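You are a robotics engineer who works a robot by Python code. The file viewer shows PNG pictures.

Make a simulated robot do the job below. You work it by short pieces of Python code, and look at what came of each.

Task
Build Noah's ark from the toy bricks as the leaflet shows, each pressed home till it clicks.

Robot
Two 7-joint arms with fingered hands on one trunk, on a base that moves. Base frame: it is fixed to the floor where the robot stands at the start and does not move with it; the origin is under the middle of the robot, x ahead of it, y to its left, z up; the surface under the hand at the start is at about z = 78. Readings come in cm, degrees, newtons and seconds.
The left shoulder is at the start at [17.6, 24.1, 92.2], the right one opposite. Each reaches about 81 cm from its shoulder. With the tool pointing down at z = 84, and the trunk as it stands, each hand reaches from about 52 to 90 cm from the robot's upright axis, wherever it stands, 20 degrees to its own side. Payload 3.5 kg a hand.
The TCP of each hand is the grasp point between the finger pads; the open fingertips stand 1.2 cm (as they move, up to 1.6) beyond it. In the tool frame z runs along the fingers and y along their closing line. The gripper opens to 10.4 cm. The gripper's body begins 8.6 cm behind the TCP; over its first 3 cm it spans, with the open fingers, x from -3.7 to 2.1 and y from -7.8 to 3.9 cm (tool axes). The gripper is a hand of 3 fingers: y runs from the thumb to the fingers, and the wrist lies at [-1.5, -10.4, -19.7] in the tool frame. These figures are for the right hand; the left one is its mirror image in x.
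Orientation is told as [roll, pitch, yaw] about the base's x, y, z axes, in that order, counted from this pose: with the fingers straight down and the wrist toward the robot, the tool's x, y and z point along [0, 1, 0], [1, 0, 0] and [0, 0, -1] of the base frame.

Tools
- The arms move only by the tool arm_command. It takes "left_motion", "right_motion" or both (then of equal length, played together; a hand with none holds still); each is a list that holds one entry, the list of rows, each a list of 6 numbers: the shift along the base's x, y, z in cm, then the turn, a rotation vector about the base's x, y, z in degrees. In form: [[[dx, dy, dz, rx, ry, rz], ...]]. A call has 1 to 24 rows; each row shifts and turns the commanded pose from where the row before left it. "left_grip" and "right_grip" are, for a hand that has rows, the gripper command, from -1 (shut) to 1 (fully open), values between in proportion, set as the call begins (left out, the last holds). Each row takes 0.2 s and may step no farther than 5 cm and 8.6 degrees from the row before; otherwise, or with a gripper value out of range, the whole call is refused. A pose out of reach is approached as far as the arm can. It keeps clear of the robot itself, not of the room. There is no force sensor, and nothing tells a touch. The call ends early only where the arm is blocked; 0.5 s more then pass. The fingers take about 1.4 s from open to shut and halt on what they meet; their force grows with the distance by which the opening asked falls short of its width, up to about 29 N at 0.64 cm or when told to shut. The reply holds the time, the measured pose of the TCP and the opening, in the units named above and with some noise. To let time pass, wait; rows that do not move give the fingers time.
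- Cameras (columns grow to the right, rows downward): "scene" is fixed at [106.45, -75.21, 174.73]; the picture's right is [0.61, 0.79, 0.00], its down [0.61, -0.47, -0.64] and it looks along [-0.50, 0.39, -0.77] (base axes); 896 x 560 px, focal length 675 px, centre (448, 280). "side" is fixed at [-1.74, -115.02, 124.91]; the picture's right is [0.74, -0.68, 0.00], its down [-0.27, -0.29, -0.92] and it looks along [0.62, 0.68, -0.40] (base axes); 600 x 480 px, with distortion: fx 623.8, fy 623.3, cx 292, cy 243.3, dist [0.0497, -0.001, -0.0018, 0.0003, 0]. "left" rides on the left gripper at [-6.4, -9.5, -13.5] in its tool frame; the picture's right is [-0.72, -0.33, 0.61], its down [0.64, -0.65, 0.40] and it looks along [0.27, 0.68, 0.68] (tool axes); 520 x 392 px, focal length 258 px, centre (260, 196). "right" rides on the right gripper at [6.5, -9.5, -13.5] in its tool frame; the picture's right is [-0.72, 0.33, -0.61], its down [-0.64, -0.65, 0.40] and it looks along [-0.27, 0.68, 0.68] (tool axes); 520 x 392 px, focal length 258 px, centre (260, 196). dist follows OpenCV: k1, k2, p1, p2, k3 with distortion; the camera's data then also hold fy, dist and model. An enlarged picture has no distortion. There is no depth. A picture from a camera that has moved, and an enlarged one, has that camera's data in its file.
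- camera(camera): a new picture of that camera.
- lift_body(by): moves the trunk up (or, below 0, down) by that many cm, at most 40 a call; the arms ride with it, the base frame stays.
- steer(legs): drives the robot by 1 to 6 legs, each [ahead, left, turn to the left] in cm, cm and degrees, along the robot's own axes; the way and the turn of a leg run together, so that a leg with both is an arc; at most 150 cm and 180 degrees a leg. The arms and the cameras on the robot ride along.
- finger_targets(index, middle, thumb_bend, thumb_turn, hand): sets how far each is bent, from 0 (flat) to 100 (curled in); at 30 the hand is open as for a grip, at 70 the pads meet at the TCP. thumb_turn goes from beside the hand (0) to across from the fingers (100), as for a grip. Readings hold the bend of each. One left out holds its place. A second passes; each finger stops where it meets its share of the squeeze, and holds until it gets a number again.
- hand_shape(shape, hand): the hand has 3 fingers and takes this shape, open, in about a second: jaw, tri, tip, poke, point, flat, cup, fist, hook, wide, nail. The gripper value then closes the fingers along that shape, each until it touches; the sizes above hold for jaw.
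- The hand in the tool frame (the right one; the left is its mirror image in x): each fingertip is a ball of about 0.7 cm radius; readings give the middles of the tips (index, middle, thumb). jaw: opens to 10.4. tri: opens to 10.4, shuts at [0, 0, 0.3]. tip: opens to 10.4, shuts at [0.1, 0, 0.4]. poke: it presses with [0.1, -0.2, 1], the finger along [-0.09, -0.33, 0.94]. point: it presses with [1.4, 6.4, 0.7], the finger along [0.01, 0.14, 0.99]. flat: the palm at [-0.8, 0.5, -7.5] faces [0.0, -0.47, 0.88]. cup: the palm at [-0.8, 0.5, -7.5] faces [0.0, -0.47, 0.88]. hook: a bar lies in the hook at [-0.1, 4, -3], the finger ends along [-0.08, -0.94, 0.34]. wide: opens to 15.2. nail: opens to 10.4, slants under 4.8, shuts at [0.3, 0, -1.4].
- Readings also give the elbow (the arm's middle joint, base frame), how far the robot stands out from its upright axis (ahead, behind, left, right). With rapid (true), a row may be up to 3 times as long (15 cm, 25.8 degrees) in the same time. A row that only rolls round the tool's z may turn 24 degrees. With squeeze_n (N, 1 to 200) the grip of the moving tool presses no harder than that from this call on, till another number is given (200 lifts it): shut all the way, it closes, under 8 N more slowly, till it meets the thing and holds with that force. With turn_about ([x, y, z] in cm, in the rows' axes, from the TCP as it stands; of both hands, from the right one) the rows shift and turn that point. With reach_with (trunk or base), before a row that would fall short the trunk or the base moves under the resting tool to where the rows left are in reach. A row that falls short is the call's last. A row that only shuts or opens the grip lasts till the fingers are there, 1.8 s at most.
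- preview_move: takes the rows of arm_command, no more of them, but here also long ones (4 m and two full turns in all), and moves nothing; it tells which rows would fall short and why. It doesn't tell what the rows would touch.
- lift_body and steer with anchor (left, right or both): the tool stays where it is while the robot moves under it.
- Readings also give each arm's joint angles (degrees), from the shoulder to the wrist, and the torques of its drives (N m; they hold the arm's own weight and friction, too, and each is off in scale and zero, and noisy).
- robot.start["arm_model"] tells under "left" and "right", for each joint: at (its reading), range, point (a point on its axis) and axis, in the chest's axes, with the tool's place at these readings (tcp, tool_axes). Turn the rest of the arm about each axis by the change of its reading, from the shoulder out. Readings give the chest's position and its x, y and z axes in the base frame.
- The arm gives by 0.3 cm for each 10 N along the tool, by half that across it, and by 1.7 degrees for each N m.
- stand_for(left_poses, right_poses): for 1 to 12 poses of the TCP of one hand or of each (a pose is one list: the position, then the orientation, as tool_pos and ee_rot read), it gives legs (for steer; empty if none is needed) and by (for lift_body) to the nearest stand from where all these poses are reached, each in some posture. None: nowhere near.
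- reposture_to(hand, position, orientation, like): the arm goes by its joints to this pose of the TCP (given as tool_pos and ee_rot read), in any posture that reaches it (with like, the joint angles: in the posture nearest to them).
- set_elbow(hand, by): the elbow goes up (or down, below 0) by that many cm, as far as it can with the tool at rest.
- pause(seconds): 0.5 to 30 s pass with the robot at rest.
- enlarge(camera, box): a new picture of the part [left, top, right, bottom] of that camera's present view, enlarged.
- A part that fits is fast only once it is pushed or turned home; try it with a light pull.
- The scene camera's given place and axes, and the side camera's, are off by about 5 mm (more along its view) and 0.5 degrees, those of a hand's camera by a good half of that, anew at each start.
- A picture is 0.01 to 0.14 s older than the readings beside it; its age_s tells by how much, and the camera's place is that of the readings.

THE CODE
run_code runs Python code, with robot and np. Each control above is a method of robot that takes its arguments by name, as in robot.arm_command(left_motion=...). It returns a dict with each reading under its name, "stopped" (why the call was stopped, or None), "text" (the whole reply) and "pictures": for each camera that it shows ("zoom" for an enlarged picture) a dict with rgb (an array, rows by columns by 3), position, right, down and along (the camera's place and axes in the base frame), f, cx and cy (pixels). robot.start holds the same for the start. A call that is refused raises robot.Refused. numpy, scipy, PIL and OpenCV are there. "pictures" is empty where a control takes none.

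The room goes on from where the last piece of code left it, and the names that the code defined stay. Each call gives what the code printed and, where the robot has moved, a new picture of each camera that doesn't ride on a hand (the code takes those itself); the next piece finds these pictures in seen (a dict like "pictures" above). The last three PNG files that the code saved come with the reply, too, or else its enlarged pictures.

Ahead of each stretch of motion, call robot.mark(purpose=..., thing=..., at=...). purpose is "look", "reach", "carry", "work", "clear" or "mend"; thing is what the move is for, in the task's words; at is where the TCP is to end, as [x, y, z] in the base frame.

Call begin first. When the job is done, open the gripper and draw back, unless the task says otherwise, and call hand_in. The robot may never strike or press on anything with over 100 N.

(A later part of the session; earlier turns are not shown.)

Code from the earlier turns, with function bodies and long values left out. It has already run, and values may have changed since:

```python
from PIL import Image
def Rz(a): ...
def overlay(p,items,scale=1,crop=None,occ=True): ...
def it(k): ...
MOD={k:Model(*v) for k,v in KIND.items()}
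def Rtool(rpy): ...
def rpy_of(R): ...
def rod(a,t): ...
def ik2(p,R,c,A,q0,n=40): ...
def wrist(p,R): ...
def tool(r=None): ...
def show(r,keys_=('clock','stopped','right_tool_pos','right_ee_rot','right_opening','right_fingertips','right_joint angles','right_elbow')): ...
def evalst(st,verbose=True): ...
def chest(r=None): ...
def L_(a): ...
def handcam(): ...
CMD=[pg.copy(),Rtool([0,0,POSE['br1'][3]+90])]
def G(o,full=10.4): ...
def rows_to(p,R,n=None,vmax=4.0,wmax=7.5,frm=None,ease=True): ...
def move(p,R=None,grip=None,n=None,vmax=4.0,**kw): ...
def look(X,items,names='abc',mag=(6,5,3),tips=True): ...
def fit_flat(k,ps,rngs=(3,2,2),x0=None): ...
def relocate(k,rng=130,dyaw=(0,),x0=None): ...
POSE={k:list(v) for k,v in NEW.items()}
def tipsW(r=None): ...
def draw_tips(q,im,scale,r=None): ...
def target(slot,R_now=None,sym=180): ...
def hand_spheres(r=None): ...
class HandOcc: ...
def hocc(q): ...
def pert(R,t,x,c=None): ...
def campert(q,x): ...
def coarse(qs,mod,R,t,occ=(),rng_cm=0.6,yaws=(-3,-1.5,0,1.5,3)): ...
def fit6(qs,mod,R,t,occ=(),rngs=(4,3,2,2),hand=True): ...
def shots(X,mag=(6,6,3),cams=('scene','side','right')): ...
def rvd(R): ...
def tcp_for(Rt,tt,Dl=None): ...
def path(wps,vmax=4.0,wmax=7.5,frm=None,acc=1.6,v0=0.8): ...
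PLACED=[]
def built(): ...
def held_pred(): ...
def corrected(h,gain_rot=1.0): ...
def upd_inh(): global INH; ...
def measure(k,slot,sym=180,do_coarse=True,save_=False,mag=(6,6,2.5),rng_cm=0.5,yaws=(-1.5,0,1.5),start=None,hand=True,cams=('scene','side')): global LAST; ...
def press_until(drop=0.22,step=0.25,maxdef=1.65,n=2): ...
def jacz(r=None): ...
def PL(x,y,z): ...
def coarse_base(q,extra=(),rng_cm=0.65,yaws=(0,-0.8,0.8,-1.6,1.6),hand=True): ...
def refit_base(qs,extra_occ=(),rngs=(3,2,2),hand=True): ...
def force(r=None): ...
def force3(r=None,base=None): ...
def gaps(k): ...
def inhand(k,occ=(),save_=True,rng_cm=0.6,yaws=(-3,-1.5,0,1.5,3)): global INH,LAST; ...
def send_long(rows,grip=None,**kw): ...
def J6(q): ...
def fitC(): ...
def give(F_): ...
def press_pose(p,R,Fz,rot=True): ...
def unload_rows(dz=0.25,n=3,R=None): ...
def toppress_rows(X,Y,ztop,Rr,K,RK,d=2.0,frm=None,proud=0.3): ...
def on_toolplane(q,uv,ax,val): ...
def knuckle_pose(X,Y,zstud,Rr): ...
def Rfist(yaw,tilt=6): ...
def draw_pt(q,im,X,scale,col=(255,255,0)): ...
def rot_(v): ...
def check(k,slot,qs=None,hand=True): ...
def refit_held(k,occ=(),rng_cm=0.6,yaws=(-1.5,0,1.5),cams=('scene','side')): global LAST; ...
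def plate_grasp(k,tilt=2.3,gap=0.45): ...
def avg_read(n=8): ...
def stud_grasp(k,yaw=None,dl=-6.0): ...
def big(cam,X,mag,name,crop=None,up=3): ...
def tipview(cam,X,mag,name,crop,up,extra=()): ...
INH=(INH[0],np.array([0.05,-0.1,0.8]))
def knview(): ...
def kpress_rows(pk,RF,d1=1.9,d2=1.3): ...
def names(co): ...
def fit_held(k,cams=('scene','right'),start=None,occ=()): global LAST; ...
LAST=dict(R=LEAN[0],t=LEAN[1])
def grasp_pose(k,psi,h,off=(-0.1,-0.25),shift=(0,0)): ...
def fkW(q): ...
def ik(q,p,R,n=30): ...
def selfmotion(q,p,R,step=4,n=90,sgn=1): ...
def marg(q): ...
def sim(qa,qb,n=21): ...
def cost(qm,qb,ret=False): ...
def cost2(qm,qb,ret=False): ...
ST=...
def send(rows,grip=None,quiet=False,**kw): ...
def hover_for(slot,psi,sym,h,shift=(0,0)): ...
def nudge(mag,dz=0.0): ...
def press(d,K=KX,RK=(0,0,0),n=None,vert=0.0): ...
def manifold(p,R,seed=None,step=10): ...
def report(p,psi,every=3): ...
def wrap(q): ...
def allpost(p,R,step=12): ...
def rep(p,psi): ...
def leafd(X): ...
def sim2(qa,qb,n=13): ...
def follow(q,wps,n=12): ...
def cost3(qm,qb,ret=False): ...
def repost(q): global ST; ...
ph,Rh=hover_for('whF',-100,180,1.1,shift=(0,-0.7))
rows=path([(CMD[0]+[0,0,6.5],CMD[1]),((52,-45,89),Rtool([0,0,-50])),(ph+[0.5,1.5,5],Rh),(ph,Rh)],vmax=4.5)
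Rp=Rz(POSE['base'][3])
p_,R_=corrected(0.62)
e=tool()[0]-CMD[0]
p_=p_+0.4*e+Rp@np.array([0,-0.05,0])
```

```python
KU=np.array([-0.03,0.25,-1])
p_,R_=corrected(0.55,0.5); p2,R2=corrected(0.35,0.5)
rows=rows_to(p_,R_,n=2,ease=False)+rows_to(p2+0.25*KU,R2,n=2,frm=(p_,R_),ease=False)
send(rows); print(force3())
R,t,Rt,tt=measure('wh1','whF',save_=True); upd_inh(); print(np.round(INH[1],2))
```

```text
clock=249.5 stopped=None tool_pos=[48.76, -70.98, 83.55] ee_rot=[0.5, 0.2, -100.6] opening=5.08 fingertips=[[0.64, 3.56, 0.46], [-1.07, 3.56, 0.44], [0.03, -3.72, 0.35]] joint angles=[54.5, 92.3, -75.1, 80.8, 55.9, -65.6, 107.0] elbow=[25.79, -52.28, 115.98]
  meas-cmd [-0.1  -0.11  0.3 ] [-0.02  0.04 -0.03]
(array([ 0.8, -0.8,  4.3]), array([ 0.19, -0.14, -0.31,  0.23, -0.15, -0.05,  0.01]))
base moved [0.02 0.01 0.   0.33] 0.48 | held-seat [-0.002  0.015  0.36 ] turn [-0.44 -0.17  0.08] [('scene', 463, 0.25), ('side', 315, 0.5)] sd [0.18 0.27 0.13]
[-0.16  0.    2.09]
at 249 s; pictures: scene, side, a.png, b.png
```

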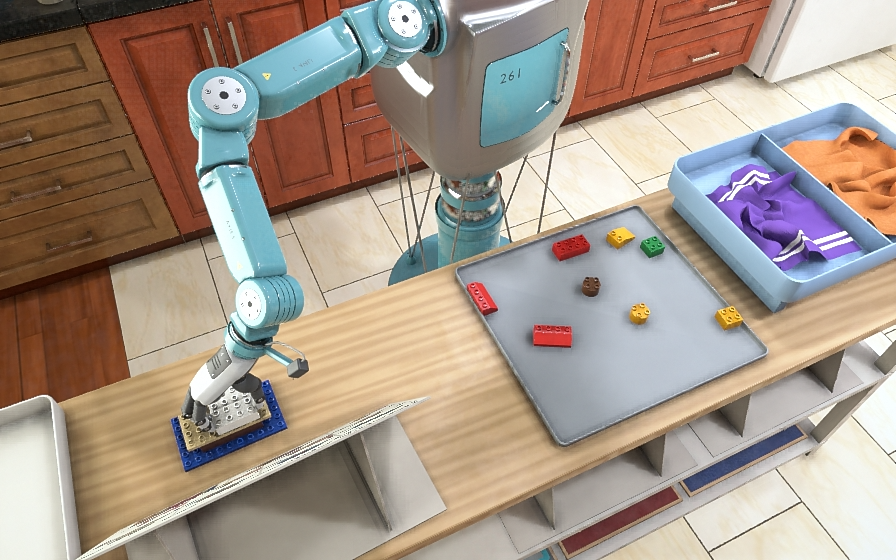

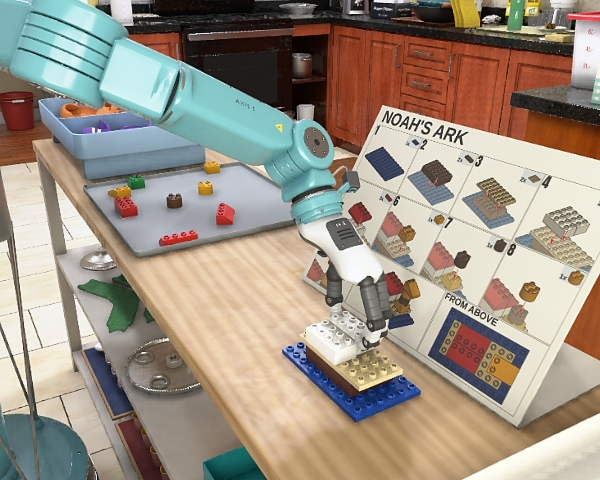

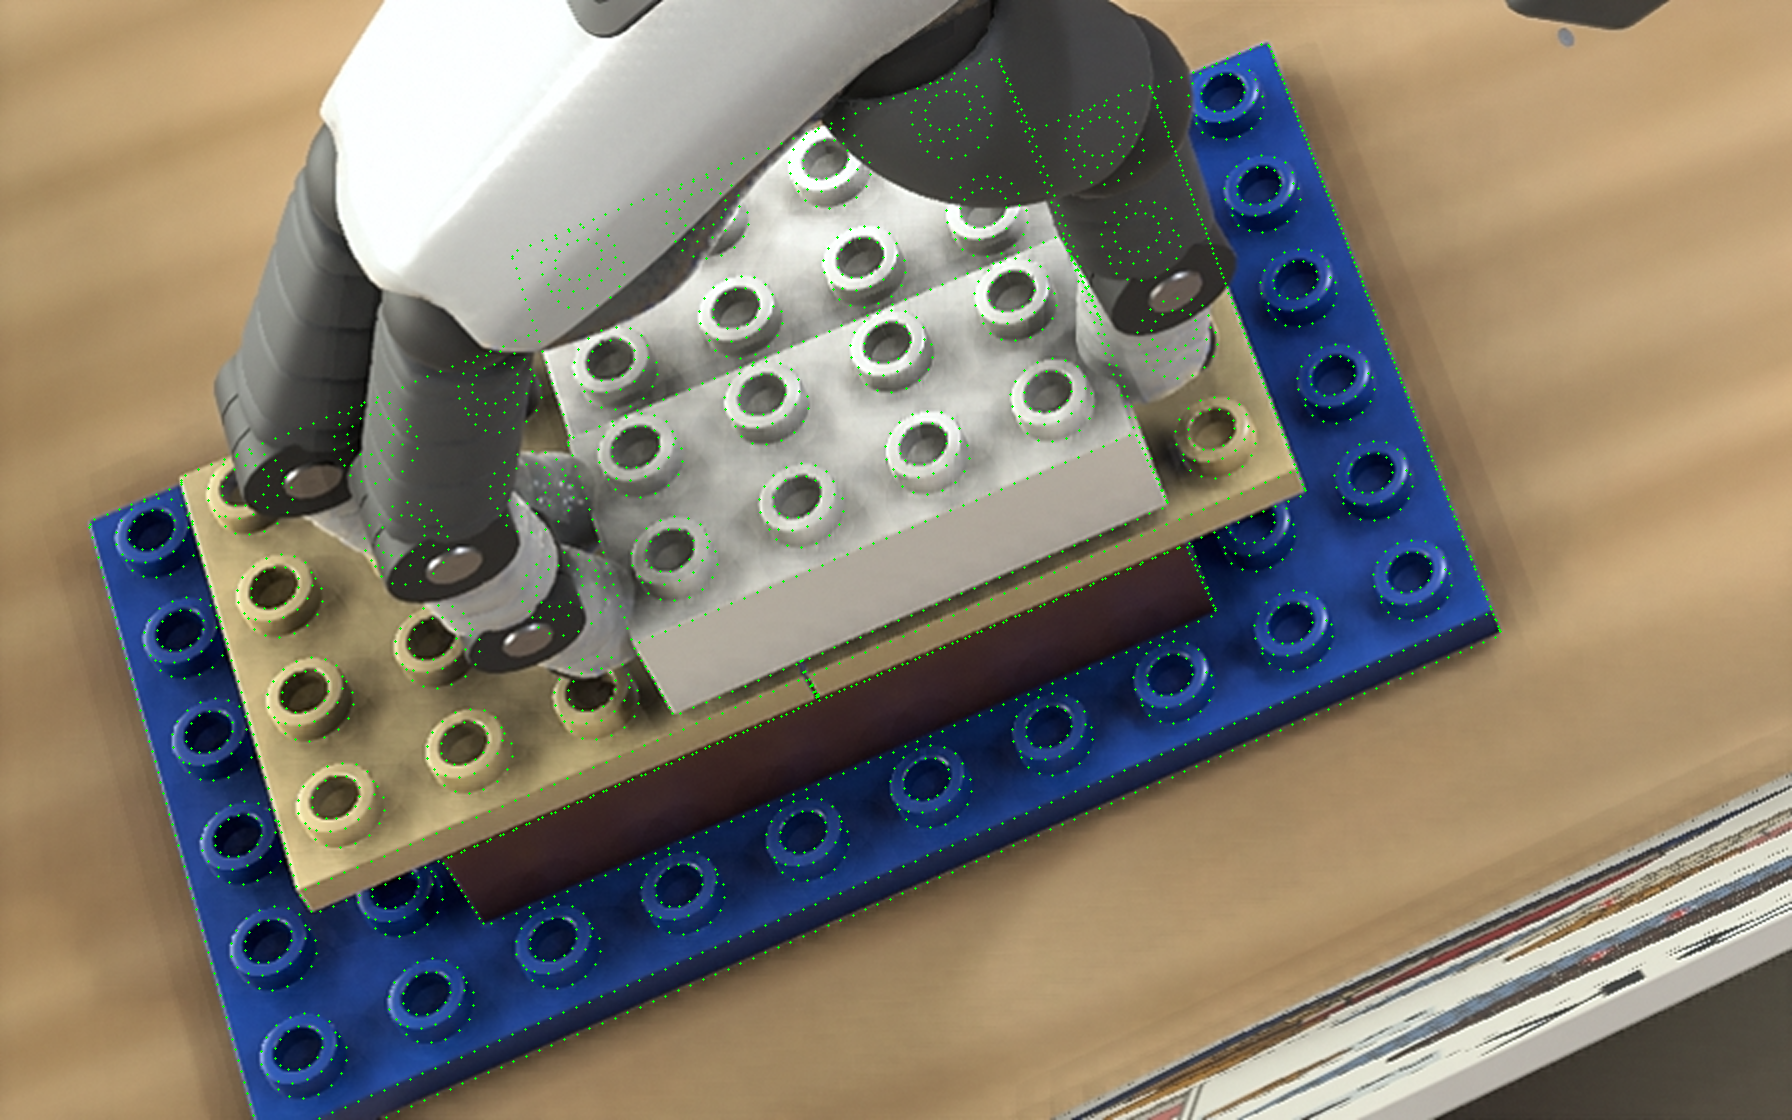

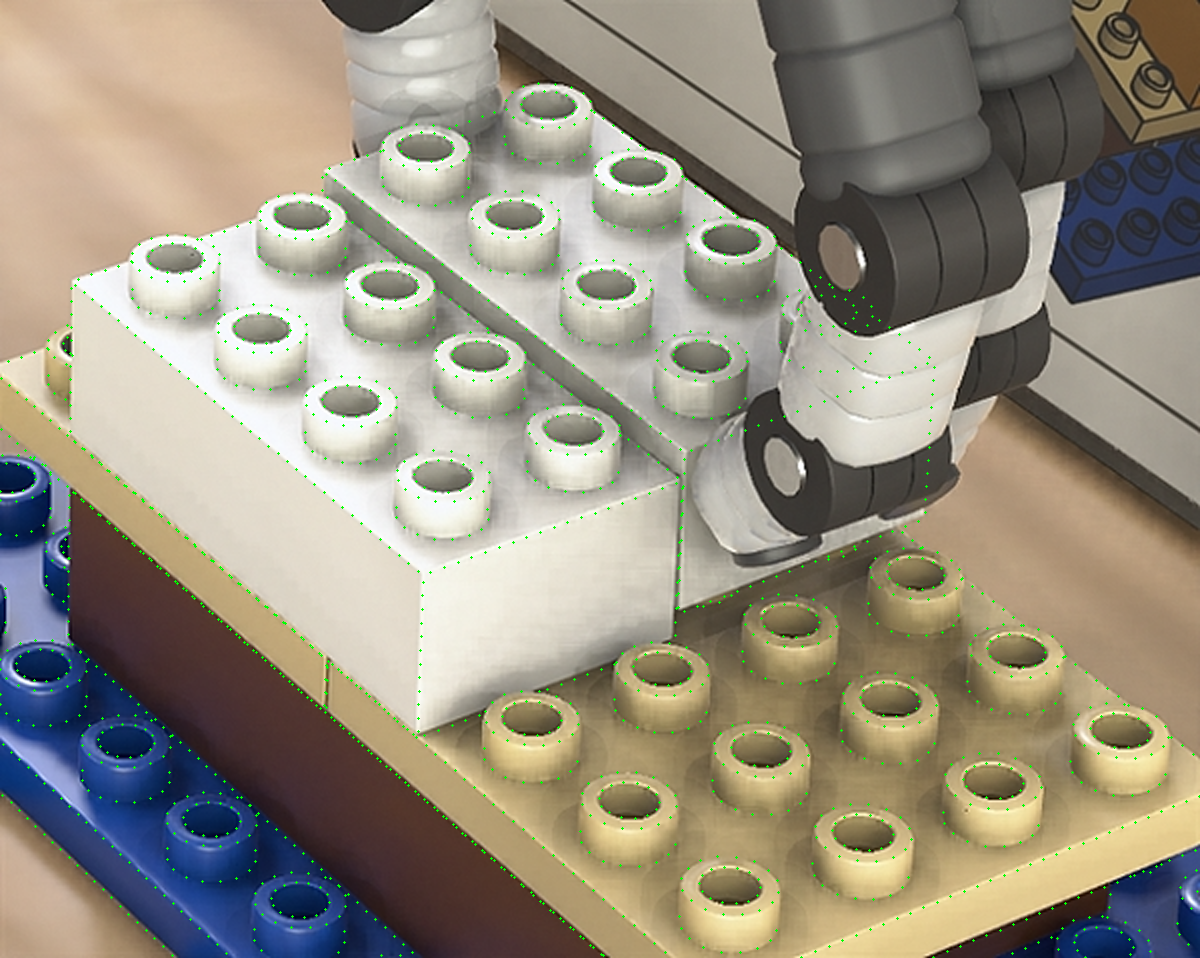

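```python
robot.mark(purpose='work',thing='white 2x4 brick',at=L_(tool()[0]-[0,0,0.4]))
PRE=(CMD[0].copy(),CMD[1].copy())
press(1.4,KU,(0.5,0.4,0.2),vert=0.6)
R,t,Rt,tt=measure('wh1','whF',save_=True,start=(LAST['Rt'],LAST['tt']+[0,0,0.15])); upd_inh(); print(np.round(INH[1],2))
```

```text
clock=250.7 stopped=None tool_pos=[48.94, -70.96, 82.85] ee_rot=[0.8, -0.1, -100.5] opening=5.08 fingertips=[[0.64, 3.56, 0.46], [-1.07, 3.56, 0.44], [0.03, -3.72, 0.35]] joint angles=[53.6, 91.6, -75.4, 80.0, 55.4, -64.4, 107.9] elbow=[26.23, -52.23, 116.06]
  meas-cmd [ 0.12 -0.44  1.6 ] [-1.07 -0.76 -0.21]
F [ 1.6 -3.4 29. ]
base moved [-0.01  0.01  0.    0.06] 0.49 | held-seat [0.003 0.011 0.003] turn [ 0.05 -0.01 -0.05] [('scene', 462, 0.26), ('side', 316, 0.48)] sd [0.18 0.28 0.13]
[-0.34  0.03  1.74]
at 251 s; pictures: scene, side, a.png, b.png
```

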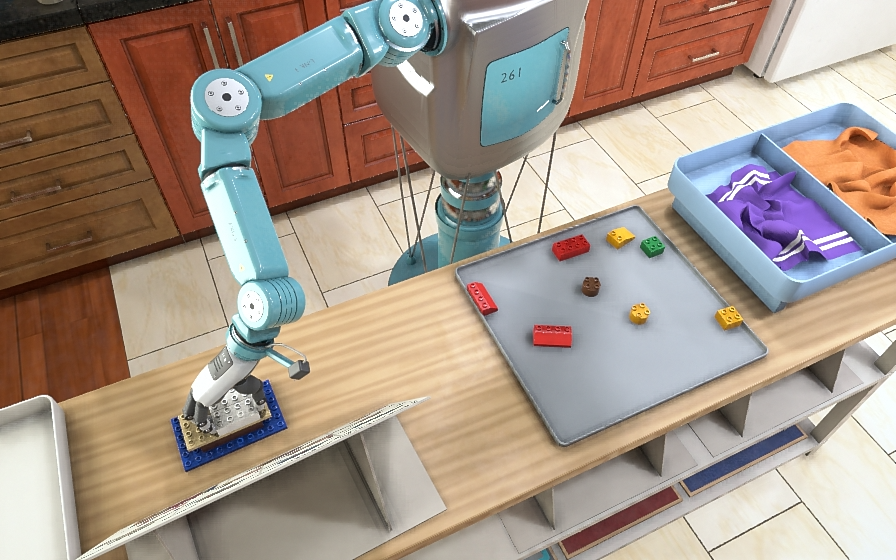

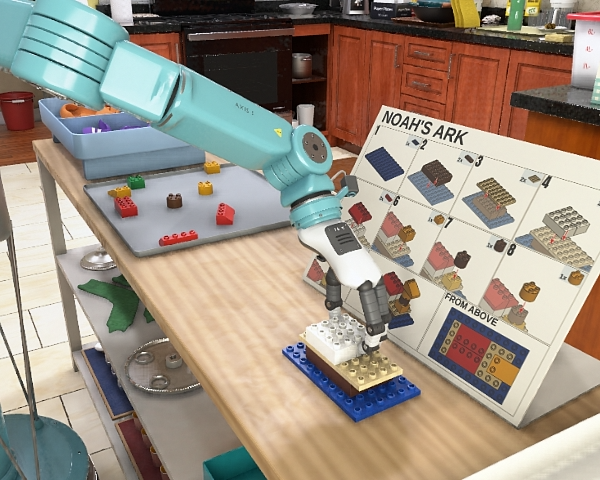

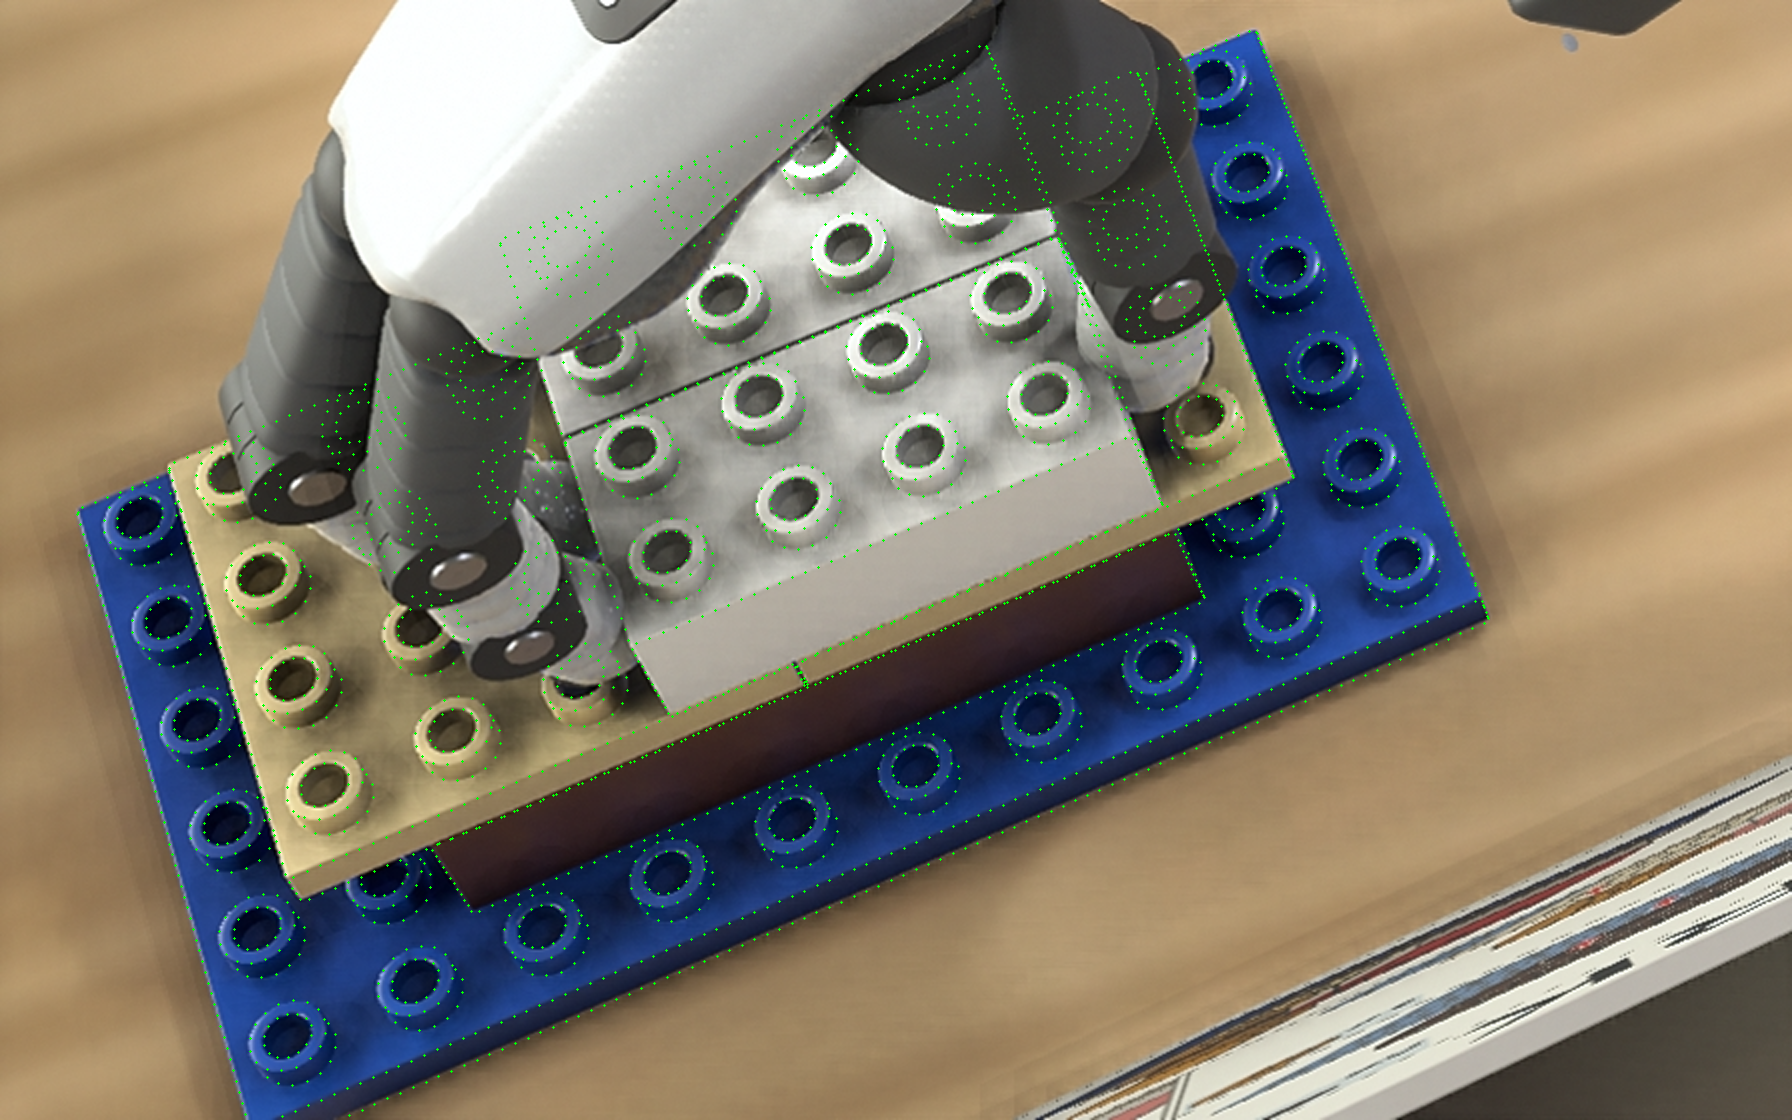

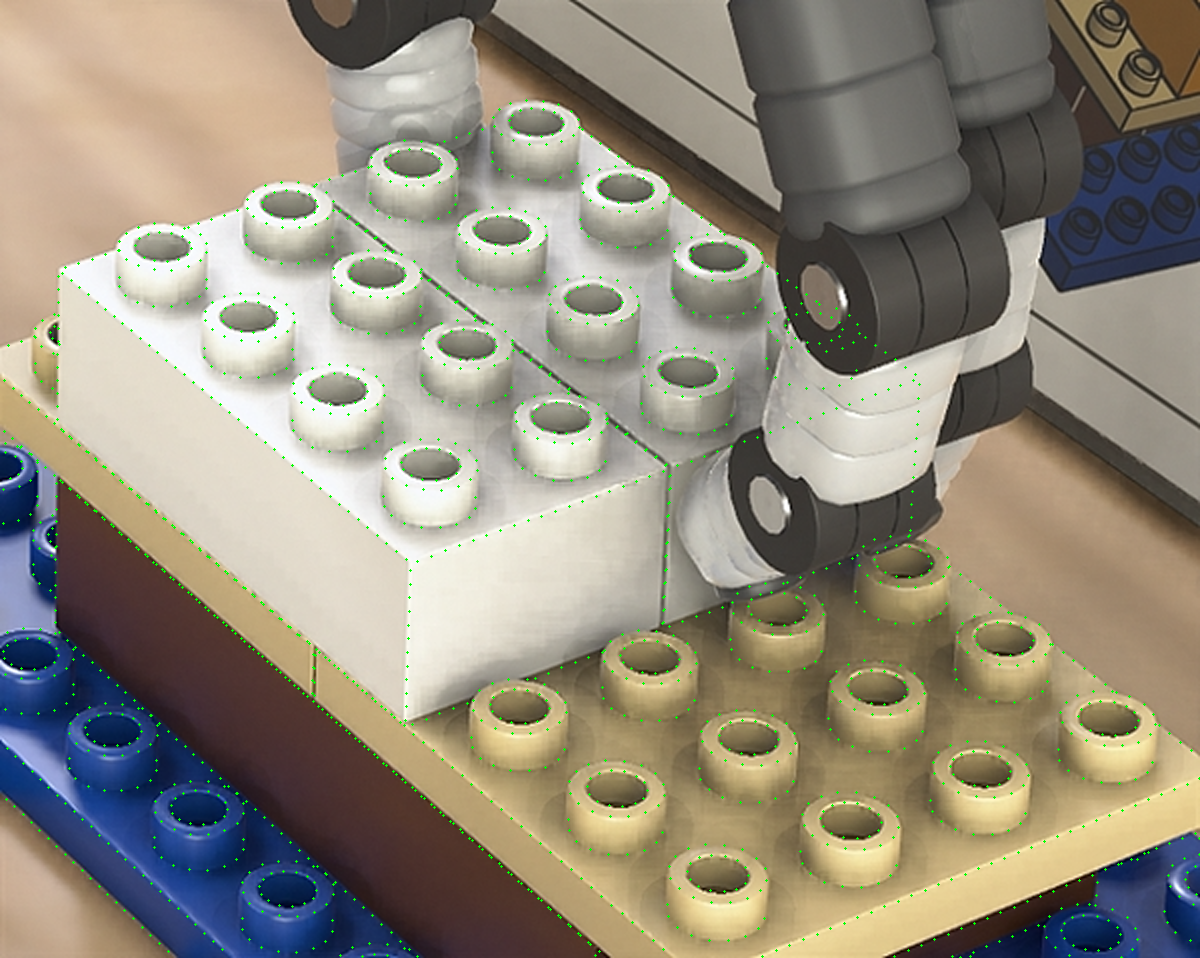

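```python
PLACED.append(('wh1','whF'))
pm,Rm=tool()
robot.mark(purpose='clear',thing='white 2x4 brick',at=L_(pm+[0,0,5]))
send(rows_to(pm+[0,0.0,0.1],PRE[1],n=4,ease=False)); print(force3()[0])
send([[0]*6],G(7.8))
for k,n in (('sl2','a'),('sl1','b')):
    x,err,sco,pic=relocate(k,rng=30,dyaw=(-2,0,2)); print(k,np.round(x,2),err,sco); POSE[k]=x
    Image.fromarray(overlay(pic,[it(k)],1.5)).save(n+'.png')
print(np.round(MOD['sl2'].studs,2))
```

```text
clock=251.7 stopped=None tool_pos=[48.83, -70.98, 82.77] ee_rot=[0.3, 0.1, -100.4] opening=5.07 fingertips=[[0.57, 3.47, 0.39], [-1.07, 3.56, 0.44], [0.03, -3.72, 0.35]] joint angles=[53.7, 91.9, -75.0, 80.6, 55.5, -65.2, 107.5] elbow=[25.97, -52.34, 115.87]
  meas-cmd [-0.11 -0.02 -0.18] [-0.08  0.26  0.17]
[-0.1  0.9  1.6]
clock=253.2 stopped=None tool_pos=[48.85, -70.98, 82.75] ee_rot=[0.4, 0.2, -100.5] opening=7.81 fingertips=[[0.62, 4.63, 0.38], [-1.14, 4.59, 0.4], [-0.1, -4.77, 0.29]] joint angles=[53.7, 91.9, -75.0, 80.4, 55.8, -65.0, 107.2] elbow=[25.97, -52.34, 115.87]
  meas-cmd [-0.09 -0.02 -0.2 ] [0.   0.14 0.07]
sl2 [ 66.41 -20.87  78.17  48.91] 0.4802394683469408 4.7565292556164716
sl1 [ 52.64 -25.04  78.17 166.99] 0.4732792807692661 5.099407204352534
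[[-2.4  0.8]
 [-0.8  0.8]
 [ 0.8  0.8]
 [ 2.4  0.8]]
at 253 s; pictures: scene, side, a.png, b.png
```

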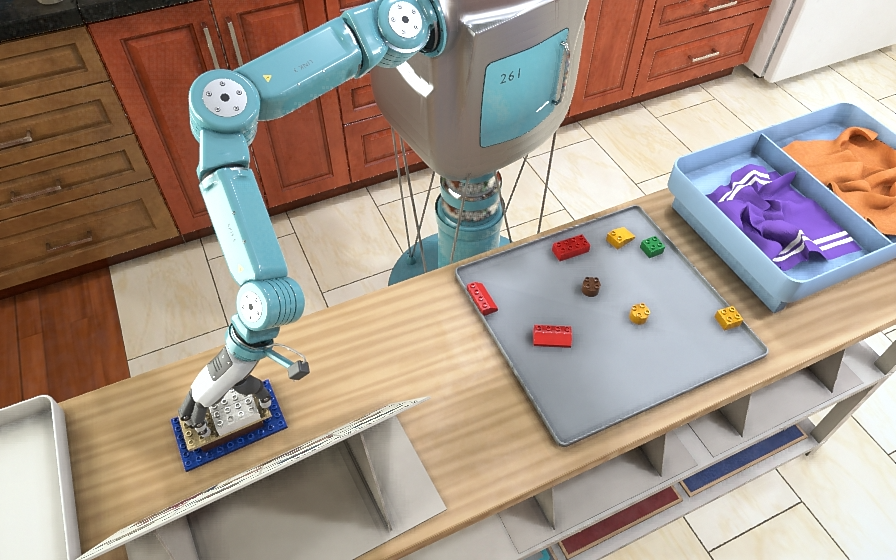

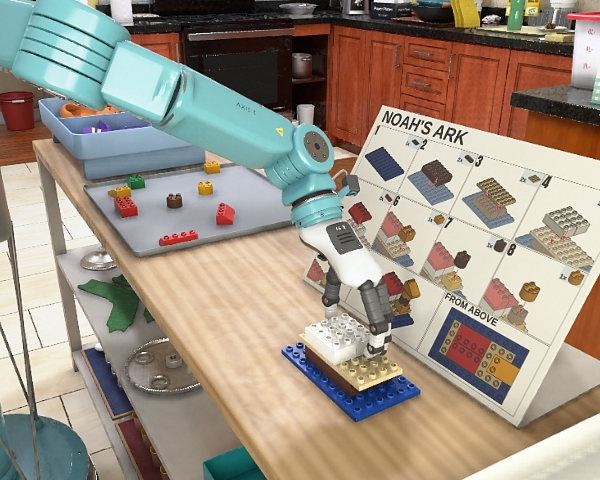

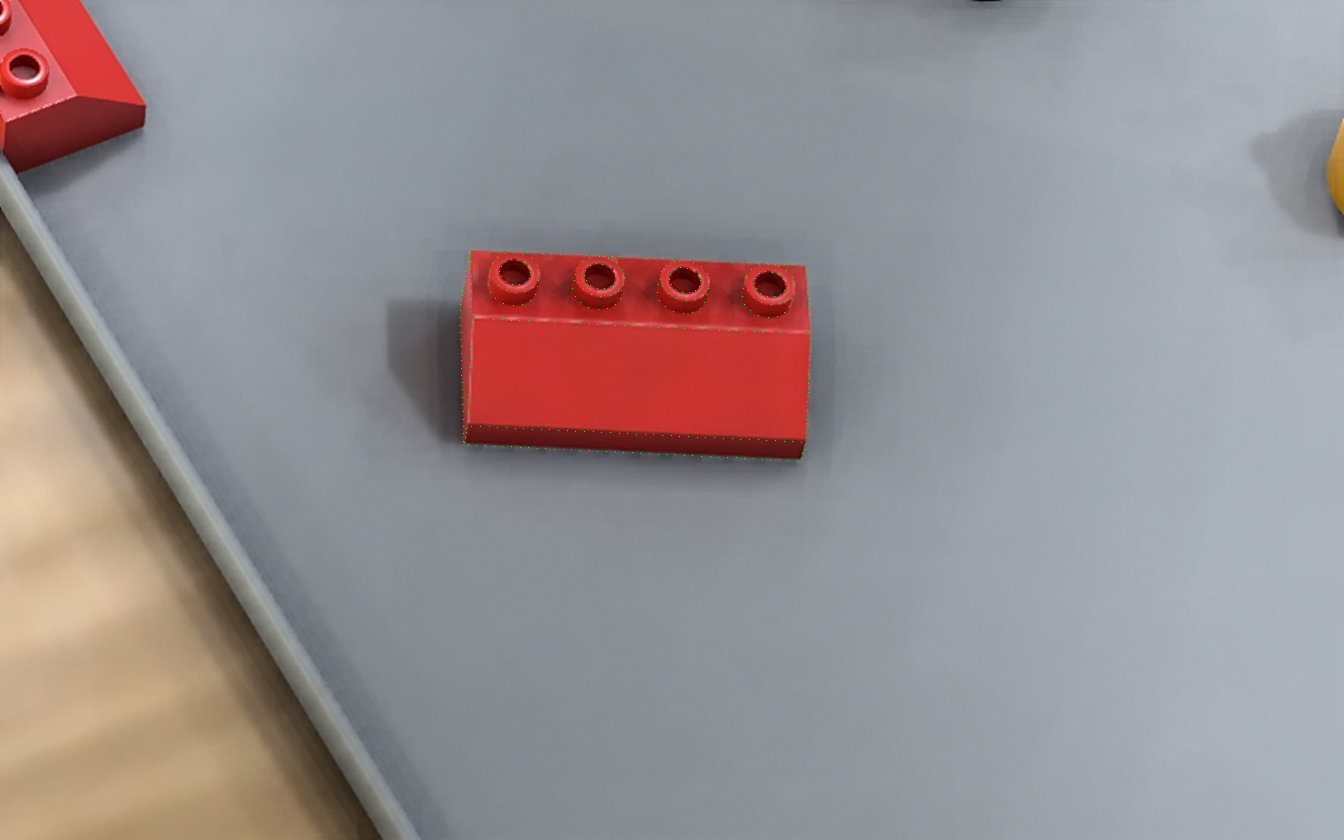

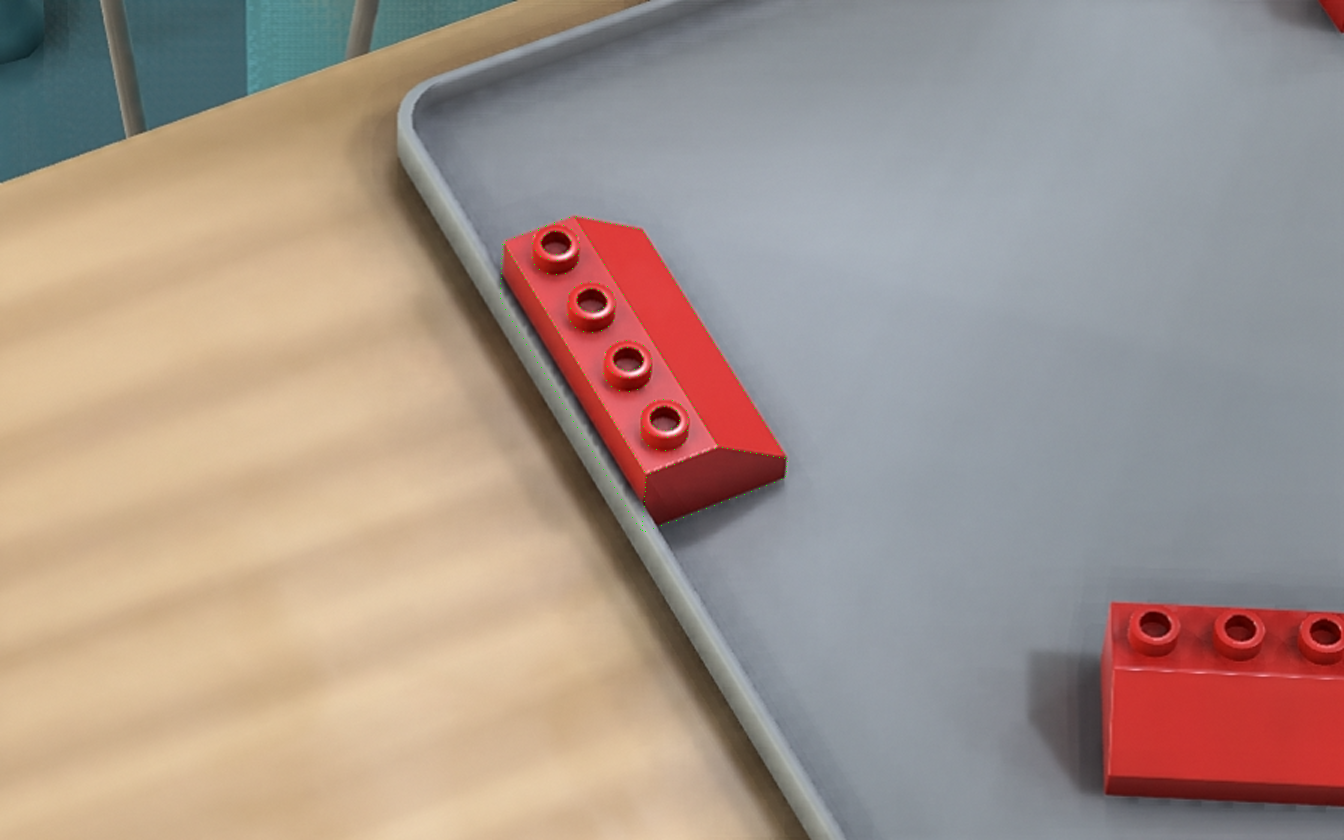

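```python
pg,Rg=grasp_pose('sl2',POSE['sl2'][3],1.62,off=(0,-0.2),shift=(0,0.5)); print(pg)
rows=path([(CMD[0]+[0,0,4.5],CMD[1]),((51,-46,89),Rtool([0,0,-35])),(pg+[-1,-1.5,6.5],Rg),(pg+[0,0,2.8],Rg)],vmax=4.9,wmax=8.4,acc=2.0,v0=1.0)
print(len(rows),np.abs(np.array(rows)[:,3:]).max(),np.linalg.norm(np.array(rows)[:,:3],axis=1).max())
r=robot.preview_move(right_motion=[rows[:24]]); print(r['text'])
if len(rows)<=24 and 'every row' in r['text']:
    robot.mark(purpose='reach',thing='red slope',at=L_(pg))
    send(rows,G(8.6)); gaps('sl2')
    qs=shots(PL(0,0,3),(6,6,2.5),('scene','side')); refit_base(qs); print(np.round(POSE['base'],2))
    for k,s in PLACED[4:]: check(k,s,qs)
    qs=look(np.array(POSE['sl2'][:3])+[0,0,2],[it('sl2')],mag=(6,6,2.0))
```

```text
[ 66.01176969 -20.55581812  79.91218859]
22 8.180922812906317 3.241215365922121
every row is in reach
right fingertips at the last pose, as now bent (base frame): [[68.7, -16.8, 82.3], [69.9, -17.9, 82.3], [62.9, -24.3, 82.4]]
clock=258.1 stopped=None tool_pos=[66.23, -20.62, 82.67] ee_rot=[-0.1, -0.1, 49.0] opening=8.47 fingertips=[[0.64, 5.04, 0.48], [-1.06, 4.94, 0.4], [0.0, -5.12, 0.28]] joint angles=[60.5, 59.5, -68.4, 105.4, 72.8, -46.2, -7.1] elbow=[38.53, -46.71, 106.63]
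  meas-cmd [ 0.22 -0.06 -0.04] [ 0.01 -0.14  0.09]
tips in brick frame [[5.33, 0.94, 3.91], [5.24, -0.76, 3.99], [-4.82, 0.28, 4.09]]
[ 46.88 -72.01  77.78  79.54]
whN off seat [0.004 0.011 0.009] turn [ 0.21  0.01 -0.12] [('scene', 446, 0.25), ('side', 440, 0.5)]
whF off seat [0.003 0.003 0.006] turn [-0.09  0.08 -0.02] [('scene', 496, 0.25), ('side', 281, 0.49)]
at 258 s; pictures: scene, side, a.png, b.png, c.png
```

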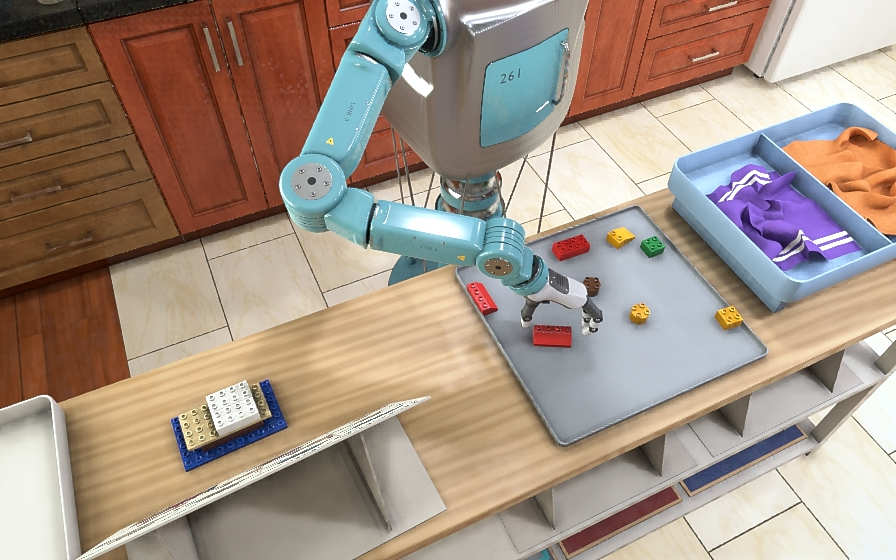

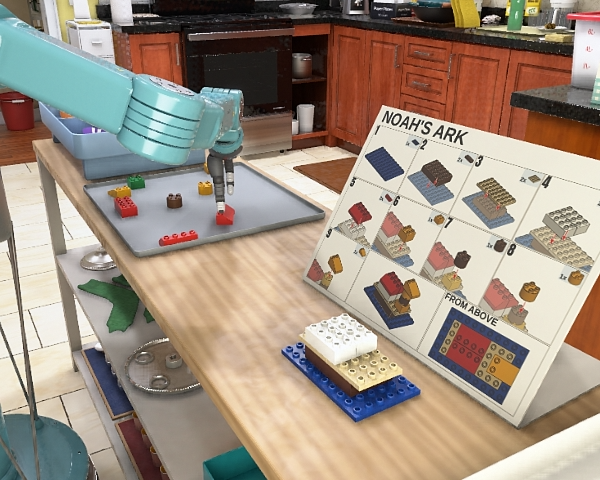

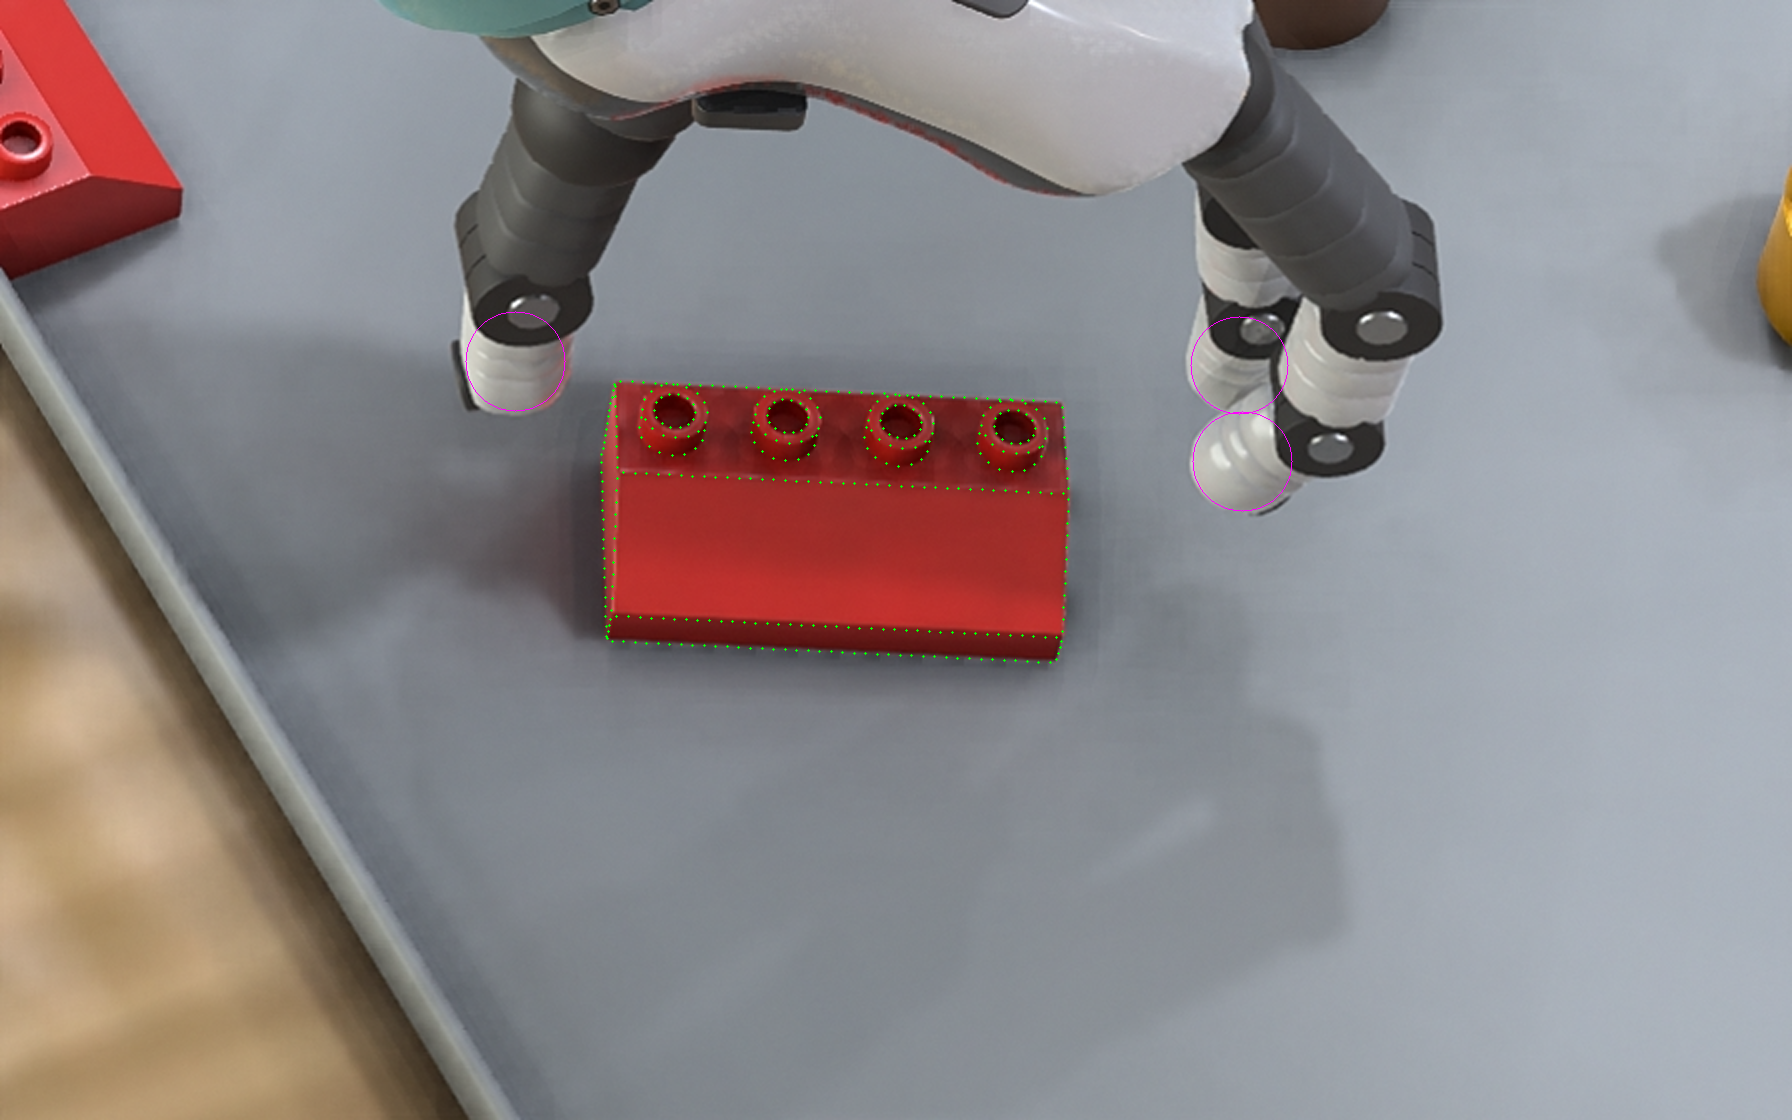

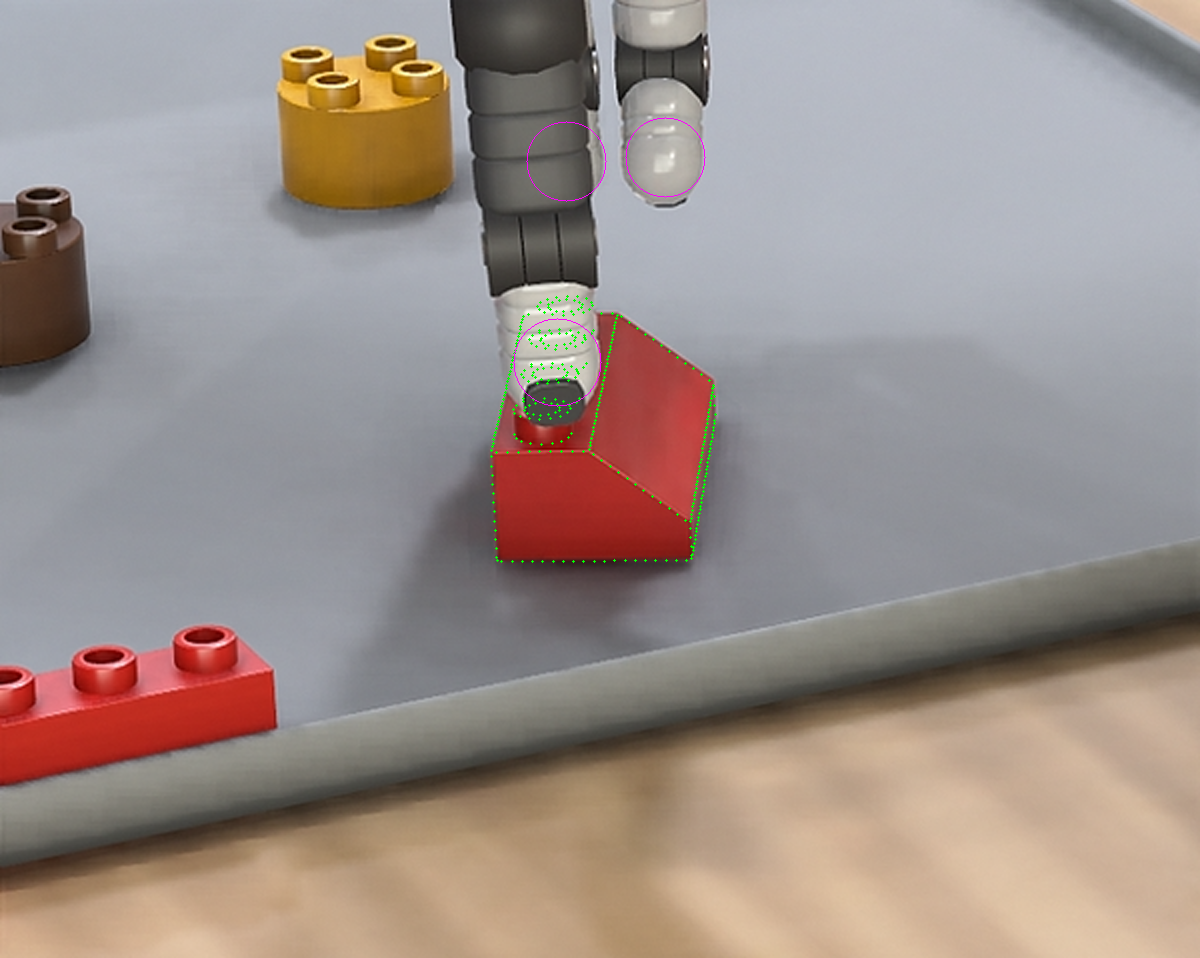

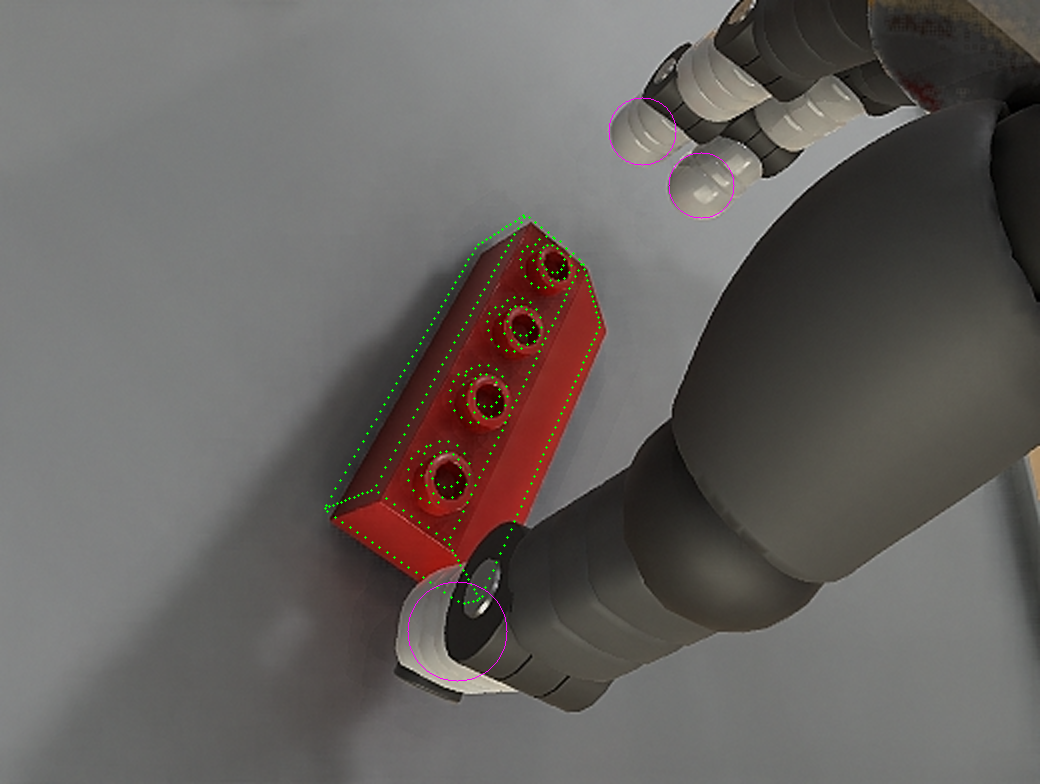

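```python
send(rows_to(pg+[-0.05,0.03,0],Rg,n=3)); gaps('sl2')
send([[0]*6],-1); gaps('sl2'); print(ST['right_bend'])
inhand('sl2')
ph,Rh=hover_for('slN',-100,360,1.1); print(ph,rpy_of(Rh))
rows=path([(CMD[0]+[0,0,6.5],CMD[1]),((51,-46,90),Rtool([0,0,-45])),(ph+[0.3,1.5,4],Rh),(ph,Rh)],vmax=4.9,wmax=8.4,acc=2.0,v0=1.0)
print(len(rows),robot.preview_move(right_motion=[rows[:24]])['text'])
```

```text
clock=259.2 stopped=None tool_pos=[66.12, -20.78, 79.95] ee_rot=[-0.2, -0.1, 49.0] opening=8.47 fingertips=[[0.64, 5.04, 0.48], [-1.06, 4.94, 0.4], [0.0, -5.12, 0.28]] joint angles=[59.3, 58.4, -71.2, 102.6, 71.9, -42.2, -8.4] elbow=[38.68, -45.76, 105.88]
  meas-cmd [ 0.16 -0.25  0.04] [-0.06 -0.22  0.09]
tips in brick frame [[5.14, 0.92, 1.18], [5.04, -0.78, 1.27], [-5.02, 0.26, 1.37]]
clock=260.8 stopped=None tool_pos=[66.14, -20.77, 79.96] ee_rot=[-0.2, -0.1, 49.0] opening=5.84 fingertips=[[0.63, 3.83, 0.34], [-1.12, 3.81, 0.37], [0.12, -3.55, 0.31]] joint angles=[59.3, 58.4, -71.2, 102.6, 71.9, -42.3, -8.3] elbow=[38.59, -45.95, 105.85]
  meas-cmd [ 0.18 -0.24  0.05] [-0.06 -0.22  0.09]
tips in brick frame [[3.95, 0.9, 1.33], [3.94, -0.85, 1.31], [-3.43, 0.38, 1.35]]
[46.0, 46.0, 49.0, 99.0]
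moved by [0.15 0.21 0.02] [-0.04 -0.04 -0.82] [('scene', 341, 0.71), ('side', 137, 0.29)] [0.01 0.01 0.02 0.57 0.55 0.23]
in hand [-0.23  0.13  1.65]
[ 45.70371276 -70.22456099  85.76584564] [ -0.14328921  -0.10940373 -99.55396753]
22 every row is in reach
right fingertips at the last pose, as now bent (base frame): [[45.7, -74.1, 85.3], [44.1, -73.9, 85.3], [46.4, -66.9, 85.4]]
at 261 s; pictures: scene, side, a.png, b.png, c.png
```

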